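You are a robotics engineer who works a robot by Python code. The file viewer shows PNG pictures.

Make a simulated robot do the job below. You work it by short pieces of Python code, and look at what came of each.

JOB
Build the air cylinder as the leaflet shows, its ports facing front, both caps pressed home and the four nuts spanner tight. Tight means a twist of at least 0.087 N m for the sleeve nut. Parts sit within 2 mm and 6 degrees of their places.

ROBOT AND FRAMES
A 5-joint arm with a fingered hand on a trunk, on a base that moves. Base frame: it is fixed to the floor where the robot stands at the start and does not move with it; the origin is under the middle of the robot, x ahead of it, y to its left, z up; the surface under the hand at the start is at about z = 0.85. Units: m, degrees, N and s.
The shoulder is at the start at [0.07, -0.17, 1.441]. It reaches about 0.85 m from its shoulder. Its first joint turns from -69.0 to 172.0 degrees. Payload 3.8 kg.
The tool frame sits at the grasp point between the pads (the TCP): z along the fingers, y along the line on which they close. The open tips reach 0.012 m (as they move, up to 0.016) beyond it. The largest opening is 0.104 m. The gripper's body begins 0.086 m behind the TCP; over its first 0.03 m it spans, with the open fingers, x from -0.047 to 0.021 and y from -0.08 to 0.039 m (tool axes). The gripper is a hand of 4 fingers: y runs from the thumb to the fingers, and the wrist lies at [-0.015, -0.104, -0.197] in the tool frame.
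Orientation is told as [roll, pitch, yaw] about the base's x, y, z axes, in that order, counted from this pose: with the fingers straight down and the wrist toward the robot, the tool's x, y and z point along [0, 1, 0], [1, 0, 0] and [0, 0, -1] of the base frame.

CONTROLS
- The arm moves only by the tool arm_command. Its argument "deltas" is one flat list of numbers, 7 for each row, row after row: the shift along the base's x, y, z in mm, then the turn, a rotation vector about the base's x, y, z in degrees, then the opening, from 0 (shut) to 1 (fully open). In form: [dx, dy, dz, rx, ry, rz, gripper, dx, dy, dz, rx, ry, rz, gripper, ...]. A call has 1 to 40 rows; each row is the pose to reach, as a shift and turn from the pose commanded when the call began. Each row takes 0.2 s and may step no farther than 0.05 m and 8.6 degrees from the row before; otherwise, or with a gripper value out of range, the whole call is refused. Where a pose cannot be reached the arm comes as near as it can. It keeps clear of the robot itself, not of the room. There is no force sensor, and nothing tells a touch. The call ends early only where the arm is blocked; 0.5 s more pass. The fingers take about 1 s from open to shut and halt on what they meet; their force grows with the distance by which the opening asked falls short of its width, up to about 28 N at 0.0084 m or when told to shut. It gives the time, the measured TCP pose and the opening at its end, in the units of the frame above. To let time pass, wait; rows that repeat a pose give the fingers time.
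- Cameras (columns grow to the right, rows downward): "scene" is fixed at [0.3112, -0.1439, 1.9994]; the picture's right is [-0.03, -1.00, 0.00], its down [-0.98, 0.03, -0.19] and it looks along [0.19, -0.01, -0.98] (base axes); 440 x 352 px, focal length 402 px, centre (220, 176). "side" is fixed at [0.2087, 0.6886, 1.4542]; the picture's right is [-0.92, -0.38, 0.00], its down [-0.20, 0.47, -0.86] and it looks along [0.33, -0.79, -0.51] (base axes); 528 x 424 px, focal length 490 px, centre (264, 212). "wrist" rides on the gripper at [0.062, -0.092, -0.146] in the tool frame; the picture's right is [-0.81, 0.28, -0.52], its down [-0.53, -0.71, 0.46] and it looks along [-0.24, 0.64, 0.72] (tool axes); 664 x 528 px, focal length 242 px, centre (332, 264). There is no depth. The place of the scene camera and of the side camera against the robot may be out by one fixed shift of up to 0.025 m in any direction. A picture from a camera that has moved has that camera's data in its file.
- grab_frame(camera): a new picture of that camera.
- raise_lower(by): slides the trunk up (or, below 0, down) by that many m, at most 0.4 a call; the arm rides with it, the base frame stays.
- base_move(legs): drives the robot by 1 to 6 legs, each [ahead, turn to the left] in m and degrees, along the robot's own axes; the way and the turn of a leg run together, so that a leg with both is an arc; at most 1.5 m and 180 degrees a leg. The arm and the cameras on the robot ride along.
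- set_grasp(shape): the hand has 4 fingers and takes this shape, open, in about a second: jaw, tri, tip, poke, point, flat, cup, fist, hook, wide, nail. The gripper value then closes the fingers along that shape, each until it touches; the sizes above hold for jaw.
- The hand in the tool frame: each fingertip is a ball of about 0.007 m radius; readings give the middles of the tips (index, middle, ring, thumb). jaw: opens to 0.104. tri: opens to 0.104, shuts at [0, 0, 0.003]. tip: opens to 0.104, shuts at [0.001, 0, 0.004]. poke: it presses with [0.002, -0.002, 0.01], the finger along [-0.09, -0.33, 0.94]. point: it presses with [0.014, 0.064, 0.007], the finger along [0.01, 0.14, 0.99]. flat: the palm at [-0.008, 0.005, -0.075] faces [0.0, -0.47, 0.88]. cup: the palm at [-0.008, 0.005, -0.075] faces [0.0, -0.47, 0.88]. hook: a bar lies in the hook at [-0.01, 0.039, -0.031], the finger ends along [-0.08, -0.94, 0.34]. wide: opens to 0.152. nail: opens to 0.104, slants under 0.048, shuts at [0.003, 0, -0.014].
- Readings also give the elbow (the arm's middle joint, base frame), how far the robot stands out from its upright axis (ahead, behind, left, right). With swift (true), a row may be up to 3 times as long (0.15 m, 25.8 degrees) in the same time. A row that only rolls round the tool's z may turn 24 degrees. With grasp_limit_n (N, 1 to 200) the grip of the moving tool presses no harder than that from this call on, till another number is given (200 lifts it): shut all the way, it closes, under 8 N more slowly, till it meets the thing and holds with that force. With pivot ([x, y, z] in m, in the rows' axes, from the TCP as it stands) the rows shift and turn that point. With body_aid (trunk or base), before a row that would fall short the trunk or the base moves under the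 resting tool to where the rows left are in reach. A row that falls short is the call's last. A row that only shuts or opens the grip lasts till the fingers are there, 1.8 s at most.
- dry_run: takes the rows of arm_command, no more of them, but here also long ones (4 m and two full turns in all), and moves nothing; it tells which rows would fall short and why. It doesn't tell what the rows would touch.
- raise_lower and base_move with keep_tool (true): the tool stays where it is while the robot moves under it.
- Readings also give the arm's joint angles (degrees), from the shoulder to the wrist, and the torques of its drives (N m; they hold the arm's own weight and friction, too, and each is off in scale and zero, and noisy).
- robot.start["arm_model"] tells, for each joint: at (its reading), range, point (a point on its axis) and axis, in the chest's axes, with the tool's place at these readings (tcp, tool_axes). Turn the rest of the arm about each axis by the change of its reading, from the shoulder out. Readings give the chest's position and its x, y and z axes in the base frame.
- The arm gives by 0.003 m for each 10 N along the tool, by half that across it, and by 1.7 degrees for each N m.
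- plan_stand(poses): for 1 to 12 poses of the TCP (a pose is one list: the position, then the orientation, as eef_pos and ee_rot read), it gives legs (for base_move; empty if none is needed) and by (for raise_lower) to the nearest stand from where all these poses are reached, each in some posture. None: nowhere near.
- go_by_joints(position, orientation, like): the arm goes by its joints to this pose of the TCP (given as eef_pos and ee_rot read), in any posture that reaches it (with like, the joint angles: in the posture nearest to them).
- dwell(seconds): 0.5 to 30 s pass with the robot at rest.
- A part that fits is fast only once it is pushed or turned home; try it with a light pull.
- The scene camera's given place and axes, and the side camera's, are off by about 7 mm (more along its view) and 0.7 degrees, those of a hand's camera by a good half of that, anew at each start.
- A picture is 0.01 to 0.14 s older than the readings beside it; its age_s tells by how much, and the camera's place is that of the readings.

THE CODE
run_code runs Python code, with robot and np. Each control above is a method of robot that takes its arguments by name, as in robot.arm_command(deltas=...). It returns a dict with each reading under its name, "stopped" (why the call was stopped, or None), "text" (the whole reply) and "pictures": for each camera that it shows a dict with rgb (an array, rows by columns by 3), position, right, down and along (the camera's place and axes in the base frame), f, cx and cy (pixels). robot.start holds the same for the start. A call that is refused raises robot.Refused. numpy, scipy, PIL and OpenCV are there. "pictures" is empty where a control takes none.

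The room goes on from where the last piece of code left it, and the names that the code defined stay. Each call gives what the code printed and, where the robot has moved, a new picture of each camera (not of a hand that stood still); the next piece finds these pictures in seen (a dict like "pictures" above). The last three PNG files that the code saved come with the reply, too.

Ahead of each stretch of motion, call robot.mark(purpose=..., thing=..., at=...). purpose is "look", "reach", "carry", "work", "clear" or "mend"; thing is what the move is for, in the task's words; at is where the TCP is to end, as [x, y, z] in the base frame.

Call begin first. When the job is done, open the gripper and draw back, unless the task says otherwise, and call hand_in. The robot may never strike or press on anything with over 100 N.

Request:
begin()

```text
The code runs in /workdir/runs/start0.
time: 0.0
eef_pos: [0.348, -0.4865, 0.9813]
ee_rot: [0.1, 0.0, -0.1]
width: 0.1033
shape: jaw
fingertips: [[0.0058, 0.0585, 0.0036], [-0.0107, 0.0584, 0.0037], [-0.028, 0.0596, 0.0], [-0.0002, -0.0592, 0.0024]]
joint angles: [-53.0, 86.6, 0.0, 97.3, 0.0, -7.3, 86.6]
joint torques: [5.68, 8.42, 1.35, 0.6, 0.04, 0.04, 0.01]
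elbow: [0.0708, -0.5097, 1.4094]
trunk travel left (down, up): [-0.894, 0.046]
robot x, y, heading: [0.0003, 0.0026, -0.0]
stands out: [0.424, 0.272, 0.309, 0.575]
chest position: [0.0005, 0.0006, 1.4417]
chest axes: [[1.0, 0.0, 0.0], [0.0, 1.0, 0.0003], [0.0, -0.0003, 1.0]]
at 0 s; pictures: scene, wrist, side
```

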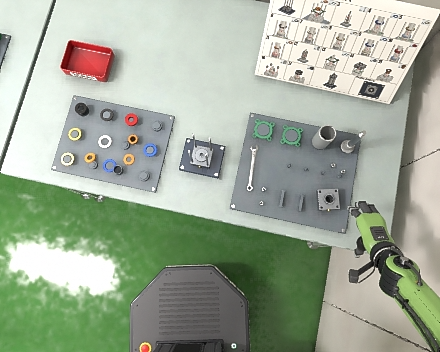

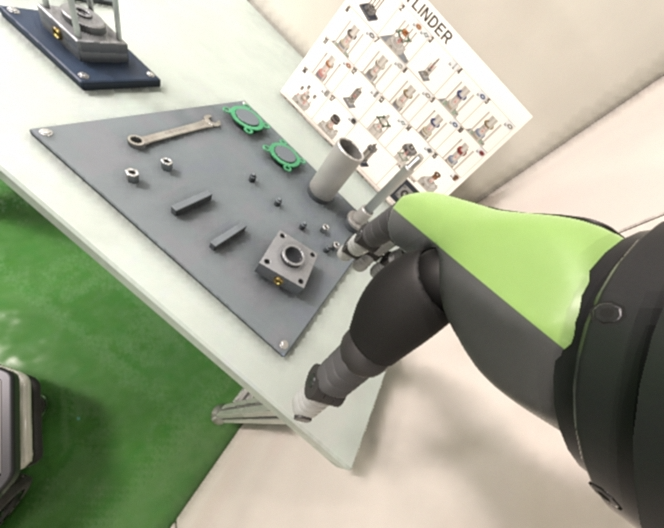

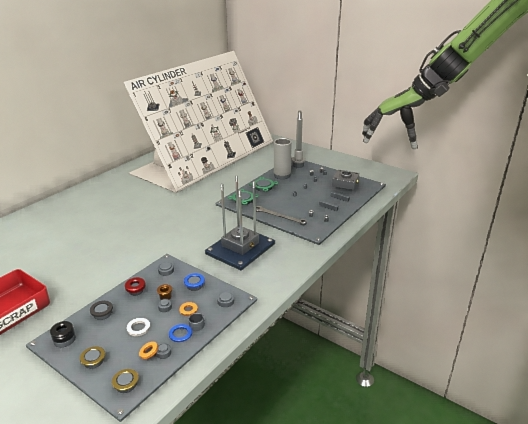

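```python
from PIL import Image
import cv2, json
st=robot.start
print({k:v for k,v in st.items() if k not in('pictures',)})
for k,p in st['pictures'].items():
    print(k,{a:b for a,b in p.items() if a!='rgb'})
def crop(p,box,s,name):
    im=Image.fromarray(p['rgb'] if isinstance(p,dict) else p).crop(box)
    im=im.resize((int(im.width*s),int(im.height*s)),Image.BICUBIC); im.save(name)
P0=st['pictures']
crop(P0['scene'],(240,0,440,120),6,'a.png')
crop(P0['wrist'],(270,0,540,210),5,'b.png')
crop(P0['side'],(115,40,285,200),7,'c.png')
```

```text
{'stopped': None, 'text': 'time: 0.0\neef_pos: [0.348, -0.4865, 0.9813]\nee_rot: [0.1, 0.0, -0.1]\nwidth: 0.1033\nshape: jaw\nfingertips: [[0.0058, 0.0585, 0.0036], [-0.0107, 0.0584, 0.0037], [-0.028, 0.0596, 0.0], [-0.0002, -0.0592, 0.0024]]\njoint angles: [-53.0, 86.6, 0.0, 97.3, 0.0, -7.3, 86.6]\njoint torques: [5.68, 8.42, 1.35, 0.6, 0.04, 0.04, 0.01]\nelbow: [0.0708, -0.5097, 1.4094]\ntrunk travel left (down, up): [-0.894, 0.046]\nrobot x, y, heading: [0.0003, 0.0026, -0.0]\nstands out: [0.424, 0.272, 0.309, 0.575]\nchest position: [0.0005, 0.0006, 1.4417]\nchest axes: [[1.0, 0.0, 0.0], [0.0, 1.0, 0.0003], [0.0, -0.0003, 1.0]]', 'time': 0.0, 'eef_pos': [0.348, -0.4865, 0.9813], 'ee_rot': [0.1, 0.0, -0.1], 'width': 0.1033, 'shape': 'jaw', 'fingertips': [[0.0058, 0.0585, 0.0036], [-0.0107, 0.0584, 0.0037], [-0.028, 0.0596, 0.0], [-0.0002, -0.0592, 0.0024]], 'joint angles': [-53.0, 86.6, 0.0, 97.3, 0.0, -7.3, 86.6], 'joint torques': [5.68, 8.42, 1.35, 0.6, 0.04, 0.04, 0.01], 'elbow': [0.0708, -0.5097, 1.4094], 'trunk travel left (down, up)': [-0.894, 0.046], 'robot x, y, heading': [0.0003, 0.0026, -0.0], 'stands out': [0.424, 0.272, 0.309, 0.575], 'chest position': [0.0005, 0.0006, 1.4417], 'chest axes': [[1.0, 0.0, 0.0], [0.0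, 1.0, 0.0003], [0.0, -0.0003, 1.0]], 'arm_model': {'at': [-53.0, 86.6, 0.0, 97.34, 0.0, -7.35, 86.6], 'range': [[-66.0, 170.0], [-23.0, 147.0], [0.0, 0.0], [2.0, 144.0], [0.0, 0.0], [-115.0, 115.0], [-172.0, 172.0]], 'point': [[0.07, -0.1, 0.0001], [0.07, -0.1691, 0.0001], [0.0652, -0.2708, -0.0035], [0.0717, -0.5081, -0.0356], [0.1273, -0.5259, -0.1111], [0.2436, -0.5013, -0.2629], [0.2767, -0.5014, -0.3068]], 'axis': [[0.0, -1.0, 0.0003], [-0.6018, 0.0002, 0.7986], [0.0, 0.0, 0.0], [0.7972, -0.0591, 0.6008], [0.0, 0.0, 0.0], [0.7972, -0.0591, 0.6008], [0.6018, -0.0003, -0.7986]], 'slides': [False, False, False, False, False, False, False], 'tcp': [0.348, -0.4864, -0.4601], 'tool_axes': [[0.0, 1.0, -0.0004], [1.0, 0.0, 0.0], [0.0, -0.0004, -1.0]]}}
scene {'position': array([ 0.3112, -0.1439,  1.9994]), 'right': array([-0.0306, -0.9995,  0.    ]), 'down': array([-0.9812,  0.03  , -0.1909]), 'along': array([ 0.1908, -0.0058, -0.9816]), 'f': 401.6, 'cx': 220.0, 'cy': 176.0, 'age_s': 0.091}
wrist {'position': array([ 0.2556, -0.4245,  1.1264]), 'right': array([ 0.2746, -0.8098,  0.5185]), 'down': array([-0.7128, -0.5334, -0.4555]), 'along': array([ 0.6454, -0.2445, -0.7236]), 'f': 242.2, 'cx': 332.0, 'cy': 264.0, 'age_s': 0.082}
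side {'position': array([0.2087, 0.6886, 1.4542]), 'right': array([-0.9234, -0.3838,  0.    ]), 'down': array([-0.1969,  0.4737, -0.8584]), 'along': array([ 0.3294, -0.7927, -0.513 ]), 'f': 490.0, 'cx': 264.0, 'cy': 212.0, 'age_s': 0.089}
at 0 s; pictures: a.png, b.png, c.png
```

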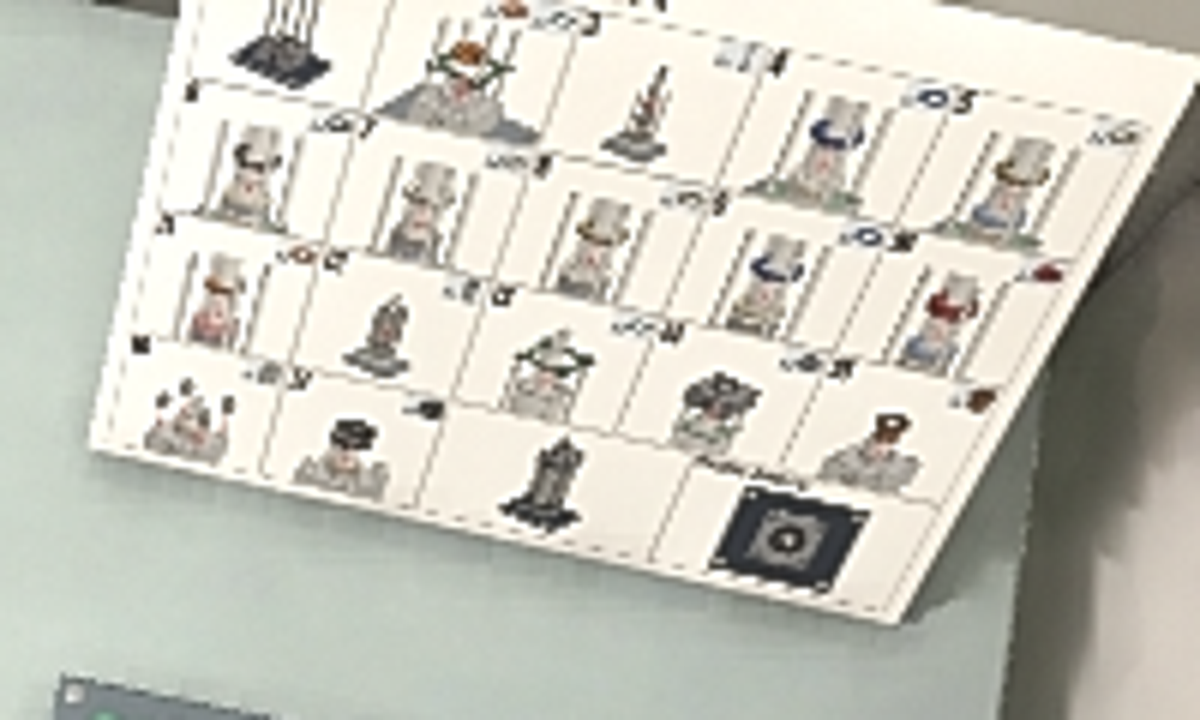

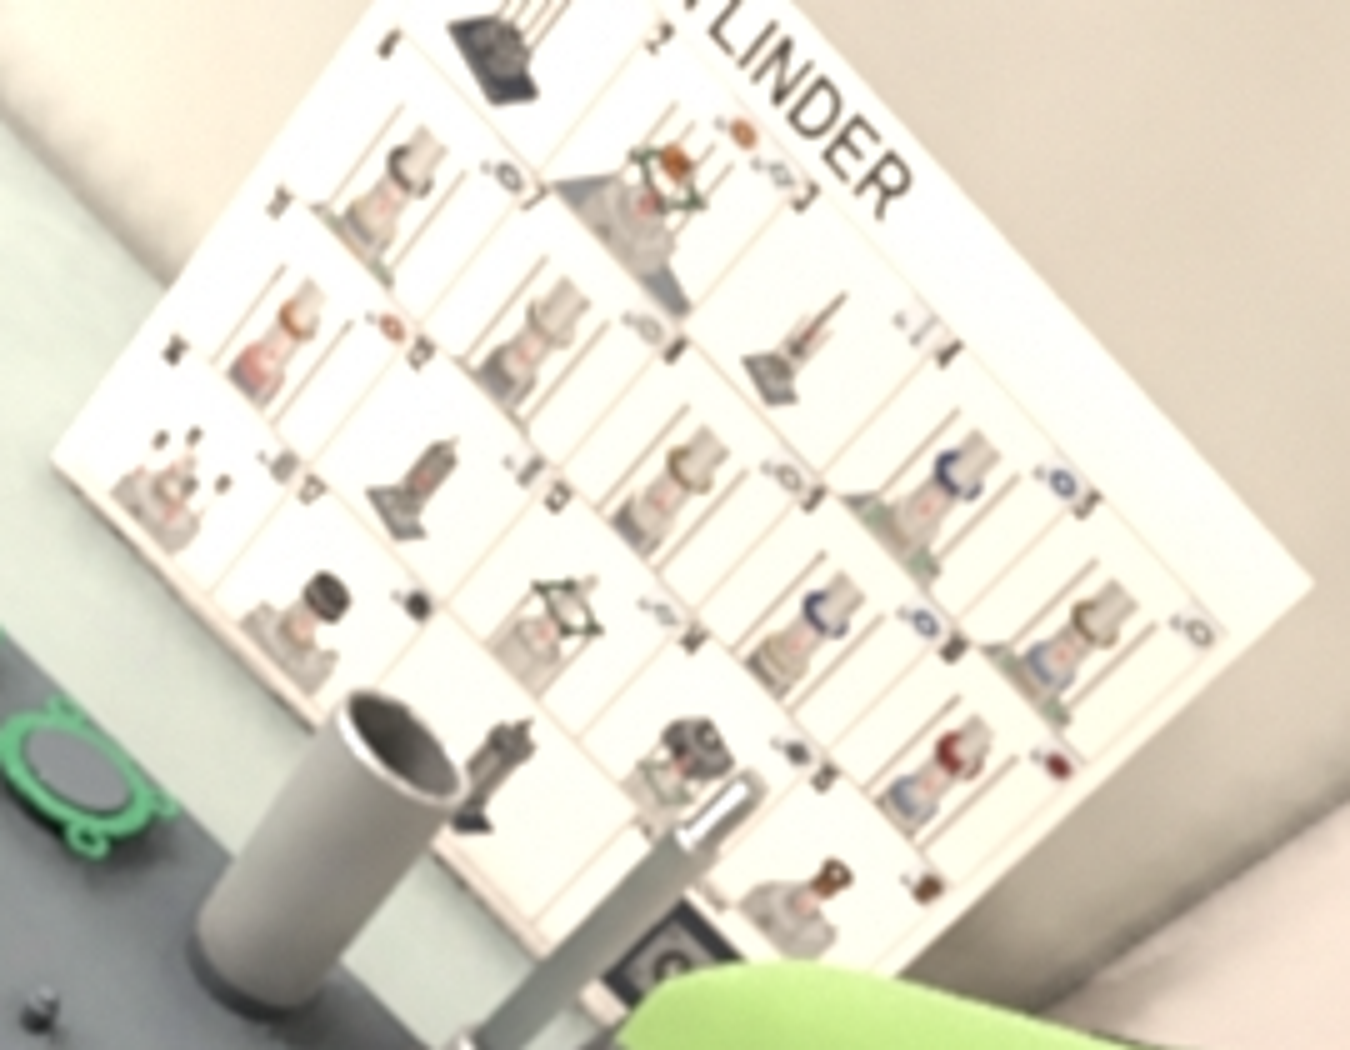

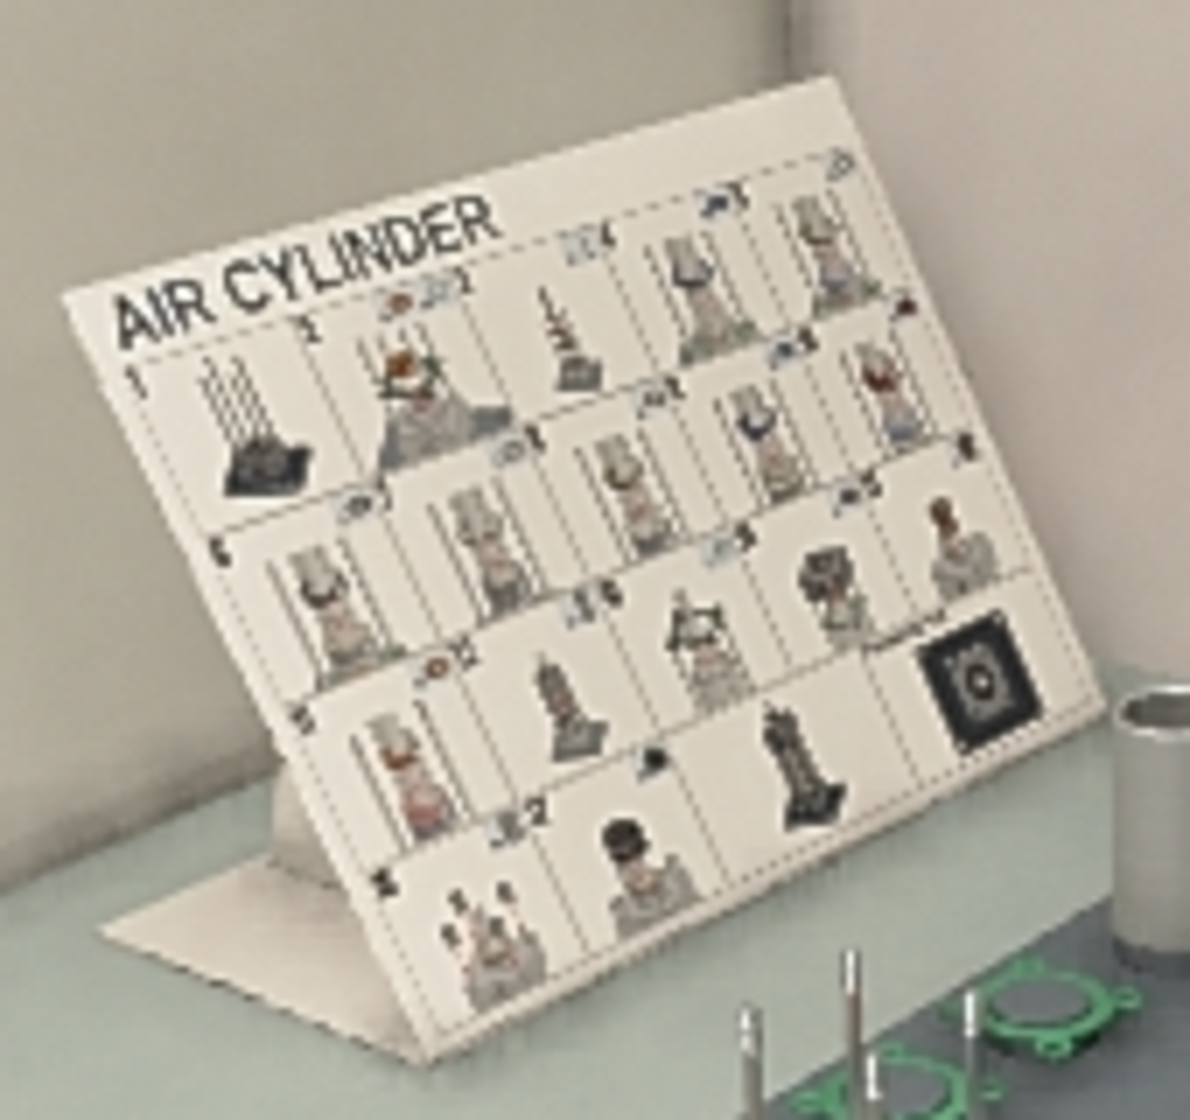

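```python
crop(P0['scene'],(40,85,240,205),7,'a.png')
crop(P0['scene'],(220,100,380,240),8,'b.png')
crop(P0['side'],(20,240,270,424),5.5,'c.png')
```

```text
at 0 s; pictures: a.png, b.png, c.png
```

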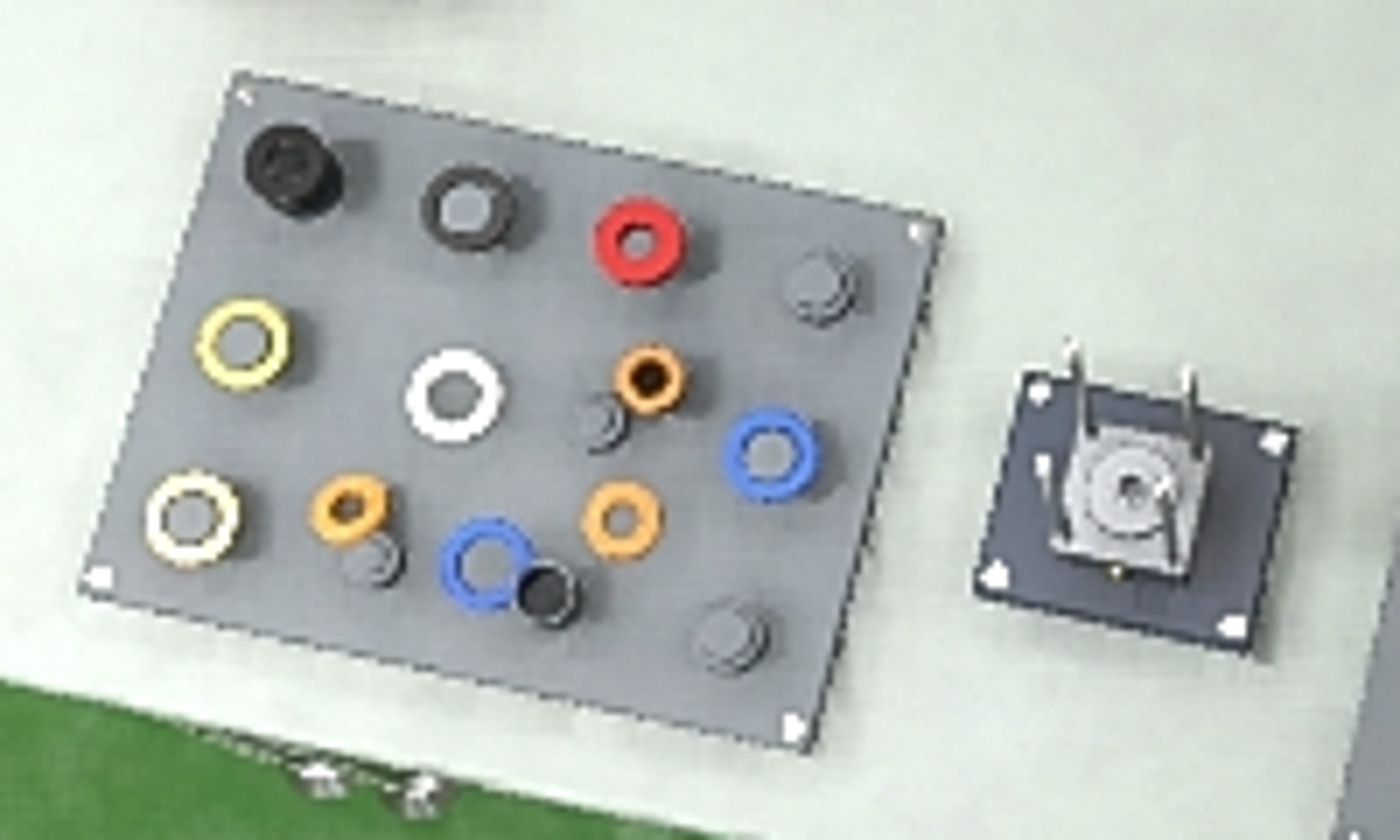

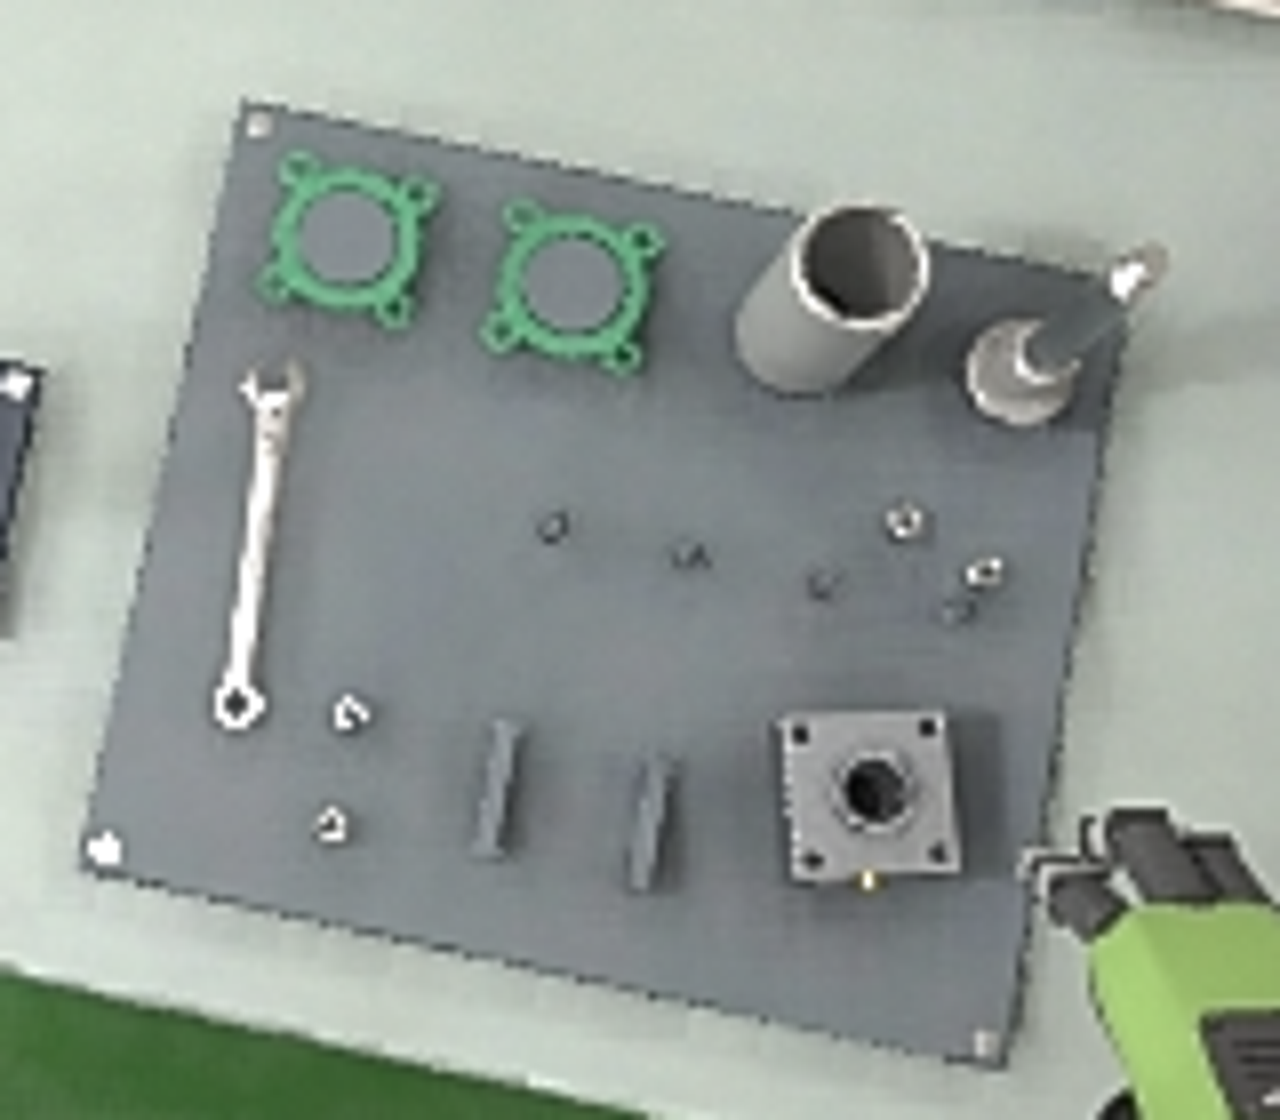

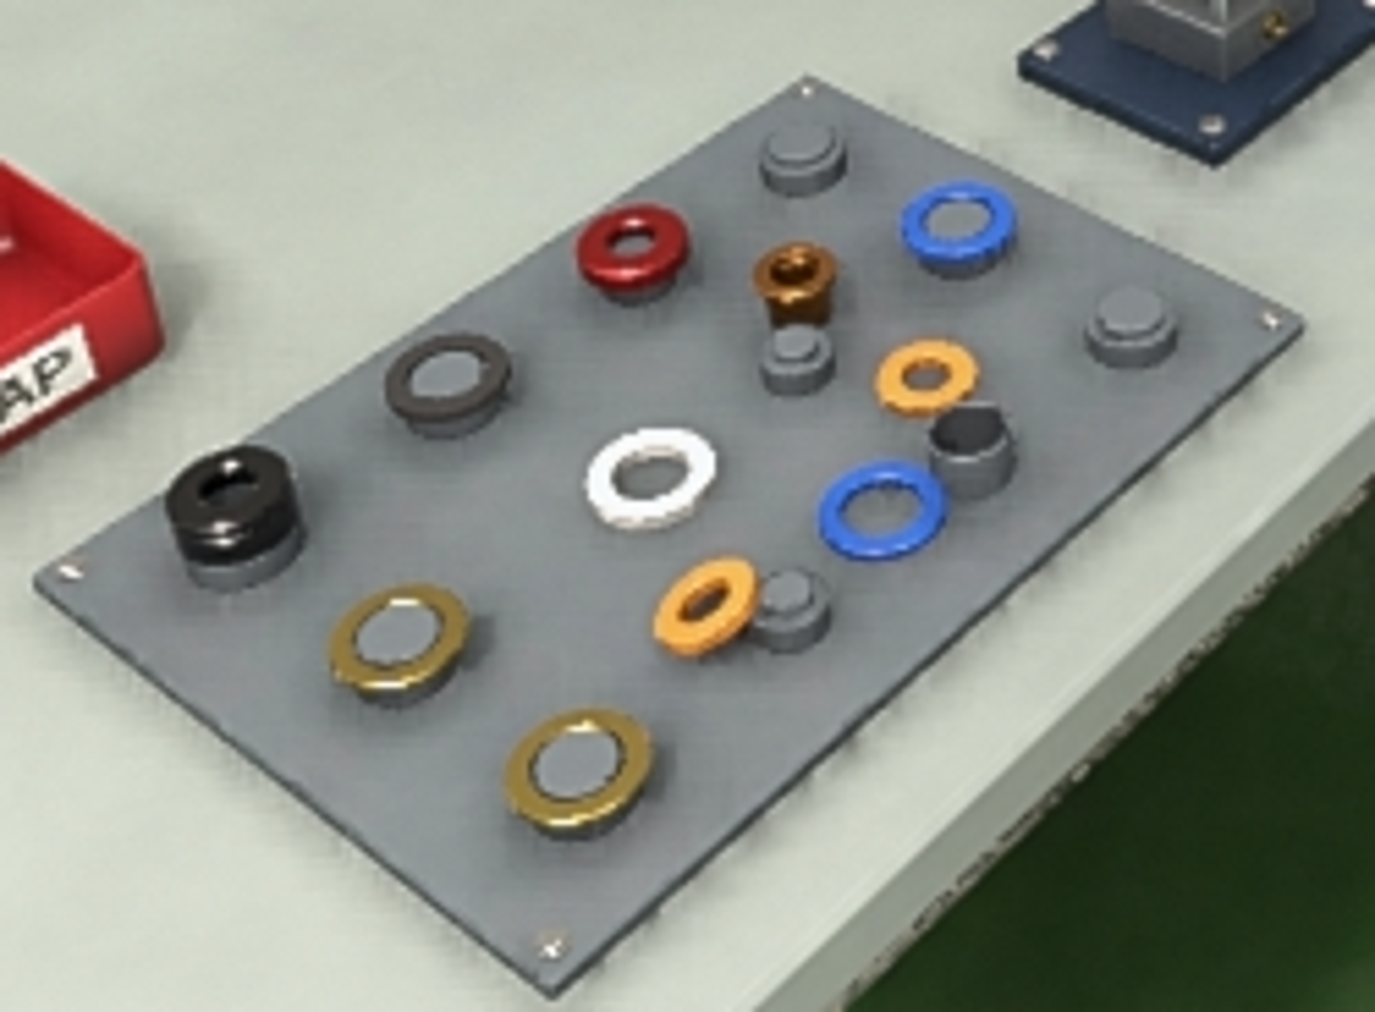

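```python
crop(P0['side'],(195,100,395,275),7,'a.png')
crop(P0['wrist'],(110,90,420,320),4.5,'b.png')
crop(P0['wrist'],(0,0,180,110),7,'c.png')
```

```text
at 0 s; pictures: a.png, b.png, c.png
```

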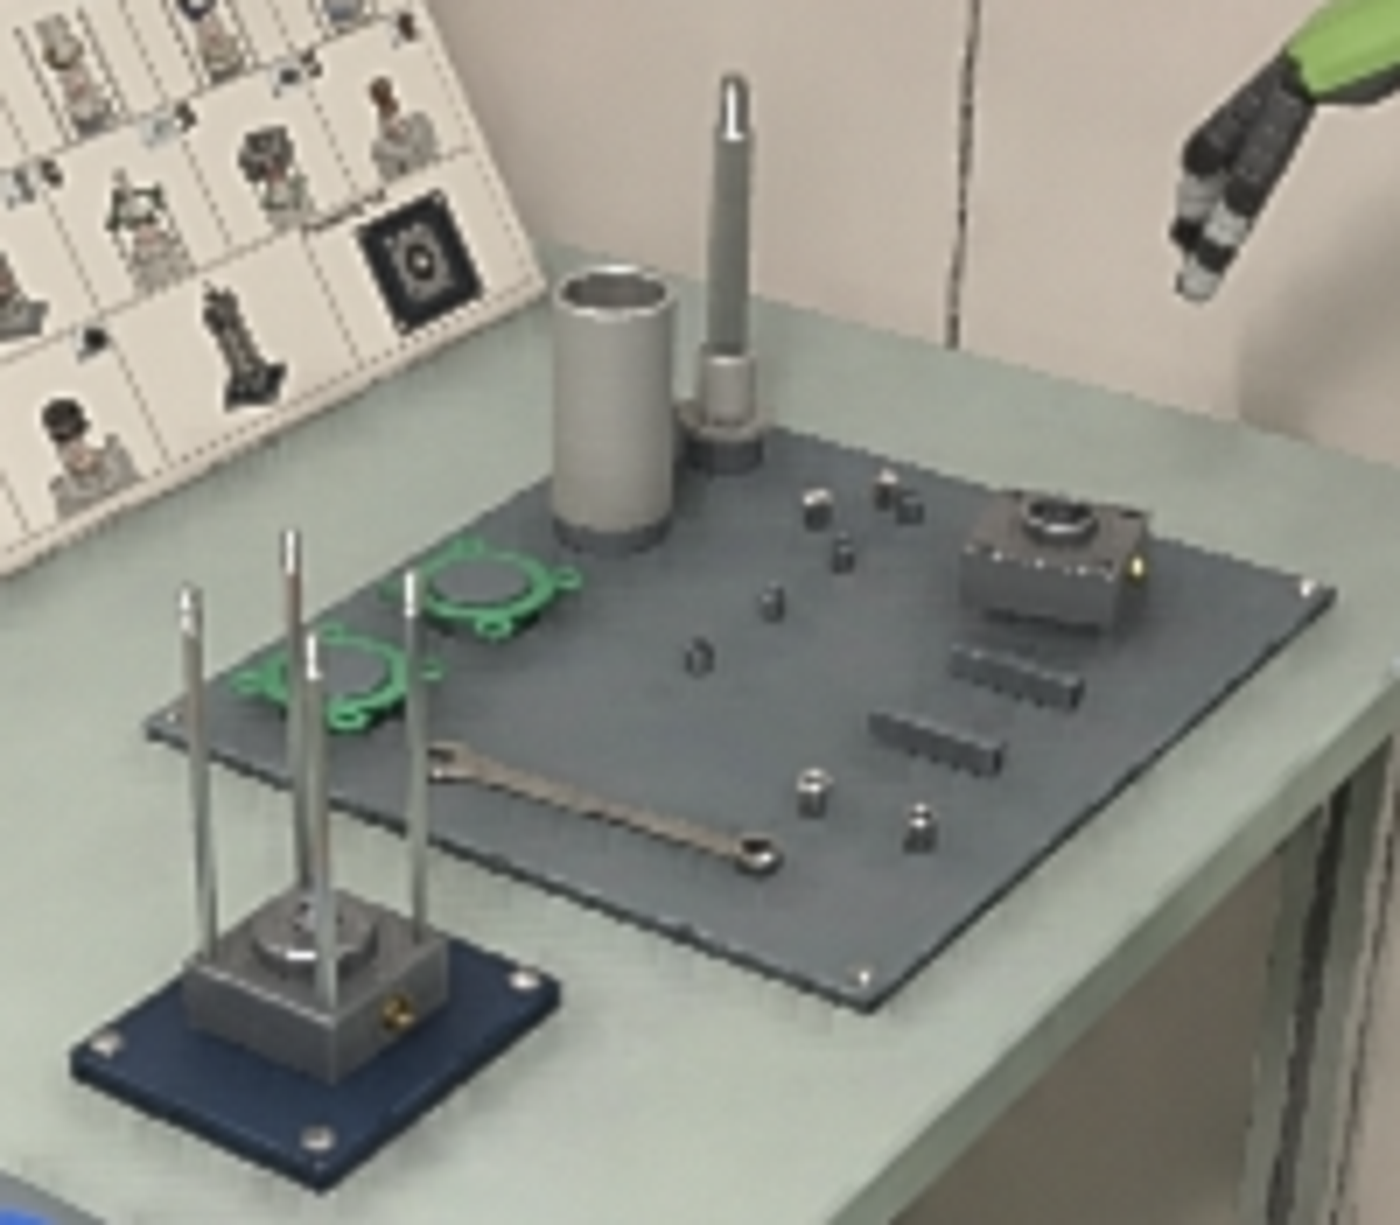

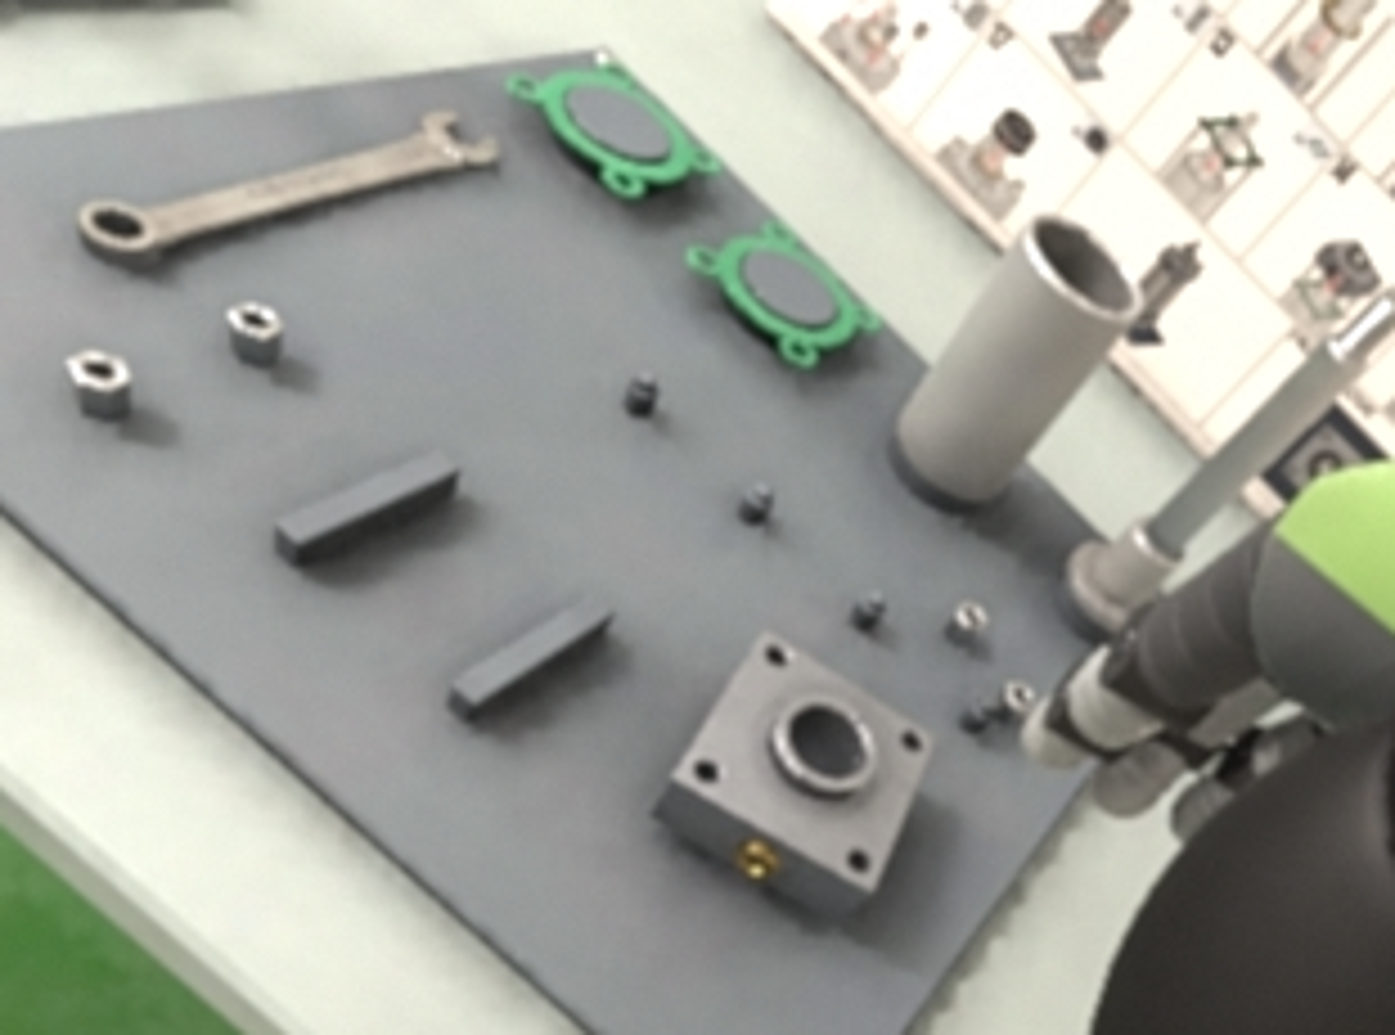

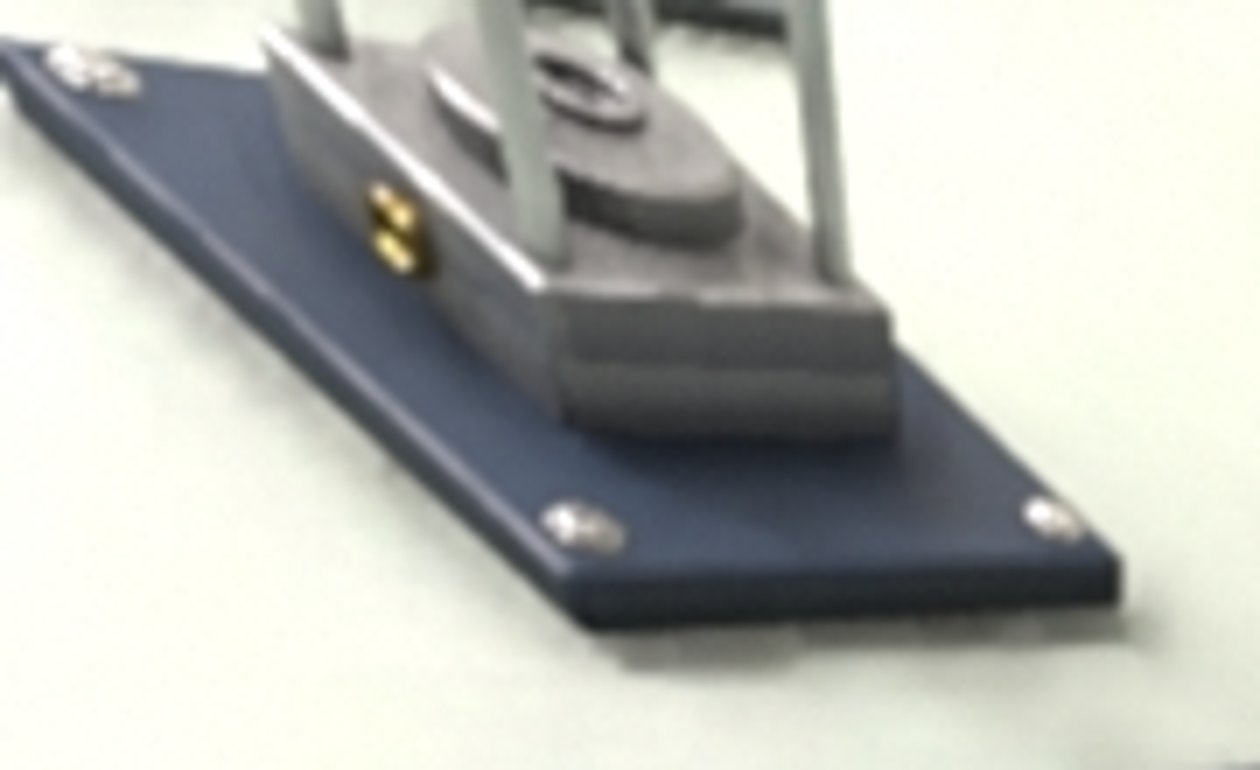

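```python
lib = r'''
import numpy as np, cv2, pickle
from PIL import Image, ImageDraw
from scipy.spatial.transform import Rotation as Rot
from scipy.optimize import least_squares
np.set_printoptions(precision=4,suppress=True,linewidth=160)
R0=np.array([[0,1,0],[1,0,0],[0,0,-1.]]).T
def rpy2R(r): return Rot.from_euler('xyz',r,degrees=True).as_matrix()@R0
def R2rpy(R): return Rot.from_matrix(R@R0.T).as_euler('xyz',degrees=True)
def rv(v): return Rot.from_rotvec(np.radians(v)).as_matrix()
def Rz(a): return rv([0,0,a])
def unit(v): v=np.asarray(v,float); return v/np.linalg.norm(v)
def camR(p):
    M=np.array([p['right'],p['down'],p['along']]).T
    u,s,vt=np.linalg.svd(M); return u@vt
def proj(p,X):
    X=np.asarray(X,float); c=(X-p['position'])@camR(p)
    return np.stack([p['cx']+p['f']*c[...,0]/c[...,2],p['cy']+p['f']*c[...,1]/c[...,2]],-1)
def ray(p,uv):
    return unit(camR(p)@np.array([(uv[0]-p['cx'])/p['f'],(uv[1]-p['cy'])/p['f'],1]))
def onz(p,uv,z):
    d=ray(p,uv); return p['position']+d*(z-p['position'][2])/d[2]
def tri(obs):
    A=np.zeros((3,3));b=np.zeros(3)
    for p,uv in obs:
        d=ray(p,uv);M=np.eye(3)-np.outer(d,d);A+=M;b+=M@p['position']
    X=np.linalg.solve(A,b); return X,[proj(p,X)-uv for p,uv in obs]
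'''
exec(lib); open('lib0.py','w').write(lib)
AM=st['arm_model']; JI=[0,1,3,5,6]
ax=np.array([unit(AM['axis'][i]) for i in JI]); pt=np.array([AM['point'][i] for i in JI]); q0=np.array([AM['at'][i] for i in JI])
qlo=np.array([AM['range'][i][0] for i in JI]); qhi=np.array([AM['range'][i][1] for i in JI])
T0R=np.array(AM['tool_axes']).T; T0p=np.array(AM['tcp'])
def rod(a,th):
    K=np.array([[0,-a[2],a[1]],[a[2],0,-a[0]],[-a[1],a[0],0]]); return np.eye(3)+np.sin(th)*K+(1-np.cos(th))*K@K
def fk(q,full=False):
    R=np.eye(3);t=np.zeros(3);J=[]
    for i in range(5):
        J.append((R@pt[i]+t,R@ax[i]))
        Ri=rod(ax[i],np.radians(q[i]-q0[i])); t=t+R@(pt[i]-Ri@pt[i]); R=R@Ri
    if full: return R@T0p+t,R@T0R,J
    return R@T0p+t,R@T0R
print(fk(q0))
S,D,W=P0['scene'],P0['side'],P0['wrist']
def c2(o,s,u): return np.array(o)+np.array(u)/s
# fixture screws
for n,a,b in [('fix FL',(995,575),(318,1138)),('fix FR',(1232,627),(523,980)),('fix BL',(1038,391),(105,1042)),('rod FL',(1043,462),(313,637)),('rod BL',(1071,345),(189,588)),('rod BR',(1187,370),(290,532)),('rod FR',(1163,485),(411,572))]:
    print(n,tri([(S,c2((40,85),7,a)),(D,c2((195,100),7,b))]))
for n,a,b,c in [('tray FL',(104,849),(863,975),None),('tray FR',(985,1043),(1308,587),None),('tube top',(860,265),(614,288),(1083,265)),('cap',(874,790),(1059,516),(822,743)),('nut1',(331,822),(920,812),(100,368)),('rodtop',(1150,258),(733,75),None)]:
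    o=[(S,c2((220,100),8,a)),(D,c2((195,100),7,b))]
    print(n,tri(o))
    if c: print('   w',tri(o+[(W,c2((110,90),4.5,c))]))
import os,time; print(os.cpu_count())
```

```text
(array([ 0.348 , -0.4864, -0.4601]), array([[ 0.    ,  1.    ,  0.    ],
       [ 1.    ,  0.    , -0.0004],
       [-0.0004,  0.    , -1.    ]]))
fix FL (array([ 0.5644, -0.0407,  0.8493]), [array([0.0196, 0.0628]), array([-0.0908, -0.0238])])
fix FR (array([ 0.5392, -0.1392,  0.85  ]), [array([0.003 , 0.0107]), array([-0.0144, -0.0035])])
fix BL (array([ 0.6442, -0.0598,  0.8495]), [array([-0.0476, -0.1343]), array([0.1899, 0.0543])])
rod FL (array([ 0.5749, -0.0718,  0.998 ]), [array([-0.1457, -0.4297]), array([0.5737, 0.1622])])
rod BL (array([ 0.619 , -0.0829,  0.9992]), [array([-0.1662, -0.4581]), array([0.6024, 0.1827])])
rod BR (array([ 0.6077, -0.1257,  0.9995]), [array([-0.118 , -0.3443]), array([0.437 , 0.1282])])
rod FR (array([ 0.5643, -0.1158,  0.9996]), [array([-0.1254, -0.3908]), array([0.5029, 0.1368])])
tray FL (array([ 0.444 , -0.1857,  0.848 ]), [array([0.1206, 0.539 ]), array([-0.7083, -0.1454])])
tray FR (array([ 0.3646, -0.495 ,  0.8524]), [array([0.1433, 0.6824]), array([-0.7457, -0.097 ])])
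tube top (array([ 0.6256, -0.4455,  0.9506]), [array([-0.0861, -0.2989]), array([0.3101, 0.0781])])
   w (array([ 0.6252, -0.4442,  0.9529]), [array([-0.3248, -0.4097]), array([ 0.2833, -0.5421]), array([-0.6071,  0.9483])])
cap (array([ 0.4525, -0.4543,  0.8842]), [array([0.105 , 0.4492]), array([-0.49 , -0.083])])
   w (array([ 0.4518, -0.4543,  0.8827]), [array([-0.0131,  0.794 ]), array([-0.2525,  0.4982]), array([ 1.5545, -1.1974])])
nut1 (array([ 0.4498, -0.2664,  0.8614]), [array([0.1112, 0.4911]), array([-0.6074, -0.1187])])
   w (array([ 0.446 , -0.2609,  0.8651]), [array([-1.6133,  1.6852]), array([ 0.373 , -0.0371]), array([ 7.7524, -0.3596])])
rodtop (array([ 0.6065, -0.5206,  1.0124]), [array([-0.0822, -0.2927]), array([0.2818, 0.0668])])
2
at 0 s; pictures: none, as the robot has not moved
```

```python
def ik(p,R,base=(0,0,0),qi=None,hi=1.44,hfix=False,wr=0.2):
    Rb=Rz(base[2]); pb=Rb.T@(np.array(p)-np.array([base[0],base[1],0])); Rt=Rb.T@R
    x=np.r_[q0 if qi is None else qi,hi].astype(float)
    for it in range(60):
        pp,RR,J=fk(x[:5],True); e=np.r_[pb-pp-[0,0,x[5]],wr*Rot.from_matrix(Rt@RR.T).as_rotvec()]
        if np.linalg.norm(e)<1e-5: break
        M=np.zeros((6,6))
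        for i,(o,a) in enumerate(J): M[:3,i]=np.cross(a,pp-o);M[3:,i]=wr*a
        M[2,5]=0 if hfix else 1
        d=np.linalg.solve(M.T@M+1e-5*np.eye(6),M.T@e); s=max(1,np.abs(d[:5]).max()/0.4,abs(d[5])/0.1); d/=s
        x[:5]=np.clip(x[:5]+np.degrees(d[:5]),qlo,qhi); x[5]=np.clip(x[5]+d[5],0.55,1.487)
        if np.linalg.norm(d)<1e-7: break
    return x,np.linalg.norm(e)
def ikall(p,R,base=(0,0,0),n=12):
    rng=np.random.default_rng(0);out=[]
    for k in range(n):
        x,e=ik(p,R,base,q0 if k==0 else rng.uniform(qlo,qhi),1.44 if k==0 else rng.uniform(0.9,1.45))
        if e<2e-4 and not any(np.abs(x[:5]-o[:5]).max()<2 for o in out): out.append(x)
    return out
for name,p in [('fix',(0.5915,-0.099,0.90)),('gask',(0.65,-0.28,0.86)),('ring',(0.55,0.2,0.86))]:
    for yaw in (-60,-30,-15,0,15,30,45,60,75,90,120):
        print(name,yaw,[np.round(o,2).tolist() for o in ikall(p,rpy2R([0,0,yaw]),n=8)])
```

```text
fix -60 []
fix -30 []
fix -15 []
fix 0 [[126.84, -5.16, 23.71, -113.56, 5.17, 0.64]]
fix 15 []
fix 30 []
fix 45 []
fix 60 []
fix 75 []
fix 90 []
fix 120 []
gask -60 []
gask -30 []
gask -15 [[45.29, 9.06, 10.78, -19.91, 10.64, 1.45]]
gask 0 [[127.06, 11.64, 4.14, -94.21, -11.63, 0.67]]
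gask 15 []
gask 30 []
gask 45 []
gask 60 []
gask 75 []
gask 90 []
gask 120 []
ring -60 []
ring -30 []
ring -15 []
ring 0 []
ring 15 []
ring 30 []
ring 45 []
ring 60 []
ring 75 []
ring 90 []
ring 120 []
at 0 s; pictures: none, as the robot has not moved
```

```python
for z in (0.86,1.05):
    print('z',z)
    for y in (-0.3,-0.4,-0.5,-0.6,-0.7):
        row=[]
        for x in (0.0,0.1,0.2,0.3,0.4,0.5,0.6):
            ok=[];h0=None
            for sg in (1,-1):
                qi=q0;hi=1.44
                for yaw in range(0 if sg>0 else -10,sg*130,sg*10):
                    xx,e=ik((x,y,z),rpy2R([0,0,yaw]),qi=qi,hi=hi)
                    if e<2e-4:
                        ok.append((yaw,xx[5]));qi=xx[:5];hi=xx[5]
            if ok:
                ok.sort(); hs=[o[1] for o in ok]
                row.append('%4d..%4d h%.2f-%.2f'%(ok[0][0],ok[-1][0],min(hs),max(hs)))
            else: row.append(' '*21)
        print(y,' | '.join(row))
for d in ([0,0,-20,0,0,0,1],[0,0,-50,0,0,0,1],[0,0,-100,0,0,0,1],[0,0,40,0,0,0,1],[0,0,0,0,0,30,1],[0,0,0,0,0,-45,1],[100,0,0,0,0,0,1]):
    print(d,robot.dry_run(deltas=d))
```

```text
-80..  30 h1.17-1.48 |  -70..  40 h1.19-1.43 |  -60..  50 h1.09-1.36 | -120..  30 h1.13-1.44 |  -30..  10 h1.10-1.23 |  -20.. -20 h1.09-1.09 |                      
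z 1.05
-0.3                       |                       |                       |  -10..  90 h1.43-1.48 |  -10.. 120 h1.37-1.41 |    0..  60 h1.20-1.37 |                      
-0.4                       |                       |                       |  -90.. -40 h1.47-1.49 |  -20.. 100 h1.40-1.46 |  -10..  70 h1.23-1.41 |  -10..  20 h1.20-1.37
-0.5                       |                       |                       |   60..  60 h1.49-1.49 |  -30..  90 h1.37-1.48 |  -20..  60 h1.17-1.43 |  -10..  10 h1.22-1.33
-0.6                       |                       |   50..  50 h1.49-1.49 |   30..  70 h1.40-1.47 |  -30..  70 h1.20-1.47 |  -20..  20 h1.26-1.39 |  -20.. -10 h1.22-1.30
-0.7   10..  30 h1.36-1.46 |   10..  40 h1.38-1.48 |   10..  50 h1.28-1.46 |  -30..  30 h1.32-1.48 |  -30..  10 h1.29-1.42 |  -20.. -20 h1.28-1.28 |                      
[0, 0, -20, 0, 0, 0, 1] {'stopped': None, 'text': "would fall short: row 1 (row 1: the arm can't take that pose from this posture; short by 0.019 m and 0.0 degrees; no clear posture reaches the last pose from here; it does with the tool turned by [-30.0, 0.0, 0.0] degrees about the base axes; with body_aid the robot looks for a place from which the rows are in reach)\nfingertips at the last pose, as now bent (base frame): [[0.406, -0.481, 0.958], [0.407, -0.498, 0.957], [0.407, -0.515, 0.961], [0.289, -0.487, 0.959]]", 'would fall short': "row 1 (row 1: the arm can't take that pose from this posture; short by 0.019 m and 0.0 degrees; no clear posture reaches the last pose from here; it does with the tool turned by [-30.0, 0.0, 0.0] degrees about the base axes; with body_aid the robot looks for a place from which the rows are in reach)", 'fingertips at the last pose, as now bent (base frame)': [[0.406, -0.481, 0.958], [0.407,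 -0.498, 0.957], [0.407, -0.515, 0.961], [0.289, -0.487, 0.959]], 'pictures': {}}
[0, 0, -50, 0, 0, 0, 1] {'stopped': None, 'text': "would fall short: row 1 (row 1: the arm can't take that pose from this posture; short by 0.049 m and 0.0 degrees; the last pose is in reach with the trunk moved by -0.05 m; with body_aid the robot looks for a place from which the rows are in reach)\nfingertips at the last pose, as now bent (base frame): [[0.406, -0.481, 0.928], [0.407, -0.498, 0.927], [0.407, -0.515, 0.931], [0.289, -0.487, 0.929]]", 'would fall short': "row 1 (row 1: the arm can't take that pose from this posture; short by 0.049 m and 0.0 degrees; the last pose is in reach with the trunk moved by -0.05 m; with body_aid the robot looks for a place from which the rows are in reach)", 'fingertips at the last pose, as now bent (base frame)': [[0.406, -0.481, 0.928], [0.407, -0.498, 0.927], [0.407, -0.515, 0.931], [0.289, -0.487, 0.929]], 'pictures': {}}
[0, 0, -100, 0, 0, 0, 1] {'stopped': None, 'text': "would fall short: row 1 (row 1: the arm can't take that pose from this posture; short by 0.099 m and 0.0 degrees; the last pose is in reach with the trunk moved by -0.1 m; with body_aid the robot looks for a place from which the rows are in reach)\nfingertips at the last pose, as now bent (base frame): [[0.406, -0.481, 0.878], [0.407, -0.498, 0.877], [0.407, -0.515, 0.881], [0.289, -0.487, 0.879]]", 'would fall short': "row 1 (row 1: the arm can't take that pose from this posture; short by 0.099 m and 0.0 degrees; the last pose is in reach with the trunk moved by -0.1 m; with body_aid the robot looks for a place from which the rows are in reach)", 'fingertips at the last pose, as now bent (base frame)': [[0.406, -0.481, 0.878], [0.407, -0.498, 0.877], [0.407, -0.515, 0.881], [0.289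, -0.487, 0.879]], 'pictures': {}}
[0, 0, 40, 0, 0, 0, 1] {'stopped': None, 'text': "would fall short: row 1 (row 1: the arm can't take that pose from this posture; short by 0.04 m and 0.0 degrees; no clear posture reaches the last pose from here; it does with the tool turned by [21.0, 21.0, 0.0] degrees about the base axes; with body_aid the robot looks for a place from which the rows are in reach)\nfingertips at the last pose, as now bent (base frame): [[0.406, -0.481, 1.018], [0.407, -0.498, 1.017], [0.407, -0.515, 1.021], [0.289, -0.487, 1.019]]", 'would fall short': "row 1 (row 1: the arm can't take that pose from this posture; short by 0.04 m and 0.0 degrees; no clear posture reaches the last pose from here; it does with the tool turned by [21.0, 21.0, 0.0] degrees about the base axes; with body_aid the robot looks for a place from which the rows are in reach)", 'fingertips at the last pose, as now bent (base frame)': [[0.406, -0.481, 1.018], [0.407, -0.498, 1.017], [0.407, -0.515, 1.021], [0.289, -0.487, 1.019]], 'pictures': {}}
[0, 0, 0, 0, 0, 30, 1] {'stopped': None, 'text': "would fall short: row 1 (row 1: the arm can't take that pose from this posture; short by 0.002 m and 23.0 degrees; no clear posture reaches the last pose from here; it does with the tool turned by [-13.0, -7.0, 0.0] degrees about the base axes; with body_aid the robot looks for a place from which the rows are in reach)\nfingertips at the last pose, as now bent (base frame): [[0.395, -0.453, 0.978], [0.405, -0.467, 0.977], [0.413, -0.481, 0.981], [0.297, -0.516, 0.979]]", 'would fall short': "row 1 (row 1: the arm can't take that pose from this posture; short by 0.002 m and 23.0 degrees; no clear posture reaches the last pose from here; it does with the tool turned by [-13.0, -7.0, 0.0] degrees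 about the base axes; with body_aid the robot looks for a place from which the rows are in reach)", 'fingertips at the last pose, as now bent (base frame)': [[0.395, -0.453, 0.978], [0.405, -0.467, 0.977], [0.413, -0.481, 0.981], [0.297, -0.516, 0.979]], 'pictures': {}}
[0, 0, 0, 0, 0, -45, 1] {'stopped': None, 'text': "would fall short: row 1 (row 1: the arm can't take that pose from this posture; short by 0.002 m and 30.0 degrees; no clear posture reaches the last pose from here; it does with the tool turned by [11.0, -11.0, 0.0] degrees about the base axes; with body_aid the robot looks for a place from which the rows are in reach)\nfingertips at the last pose, as now bent (base frame): [[0.393, -0.523, 0.978], [0.382, -0.536, 0.977], [0.37, -0.548, 0.981], [0.306, -0.445, 0.979]]", 'would fall short': "row 1 (row 1: the arm can't take that pose from this posture; short by 0.002 m and 30.0 degrees; no clear posture reaches the last pose from here; it does with the tool turned by [11.0, -11.0, 0.0] degrees about the base axes; with body_aid the robot looks for a place from which the rows are in reach)", 'fingertips at the last pose, as now bent (base frame)': [[0.393, -0.523, 0.978], [0.382, -0.536, 0.977], [0.37, -0.548, 0.981], [0.306, -0.445, 0.979]], 'pictures': {}}
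[100, 0, 0, 0, 0, 0, 1] {'stopped': None, 'text': "would fall short: row 1 (row 1: the arm can't take that pose from this posture; short by 0.098 m and 0.0 degrees; no clear posture reaches the last pose from here; it does with the base 0.1 m ahead and 0.0 to the left; it does with the tool turned by [0.0, -30.0, 0.0] degrees about the base axes; with body_aid the robot looks for a place from which the rows are in reach)\nfingertips at the last pose, as now bent (base frame): [[0.506, -0.481, 0.978], [0.507, -0.498, 0.977], [0.507, -0.515, 0.981], [0.389, -0.487, 0.979]]", 'would fall short': "row 1 (row 1: the arm can't take that pose from this posture; short by 0.098 m and 0.0 degrees; no clear posture reaches the last pose from here; it does with the base 0.1 m ahead and 0.0 to the left; it does with the tool turned by [0.0, -30.0, 0.0] degrees about the base axes; with body_aid the robot looks for a place from which the rows are in reach)", 'fingertips at the last pose, as now bent (base frame)': [[0.506, -0.481, 0.978], [0.507, -0.498, 0.977], [0.507, -0.515, 0.981], [0.389, -0.487, 0.979]], 'pictures': {}}
at 0 s; pictures: scene, wrist, side
```

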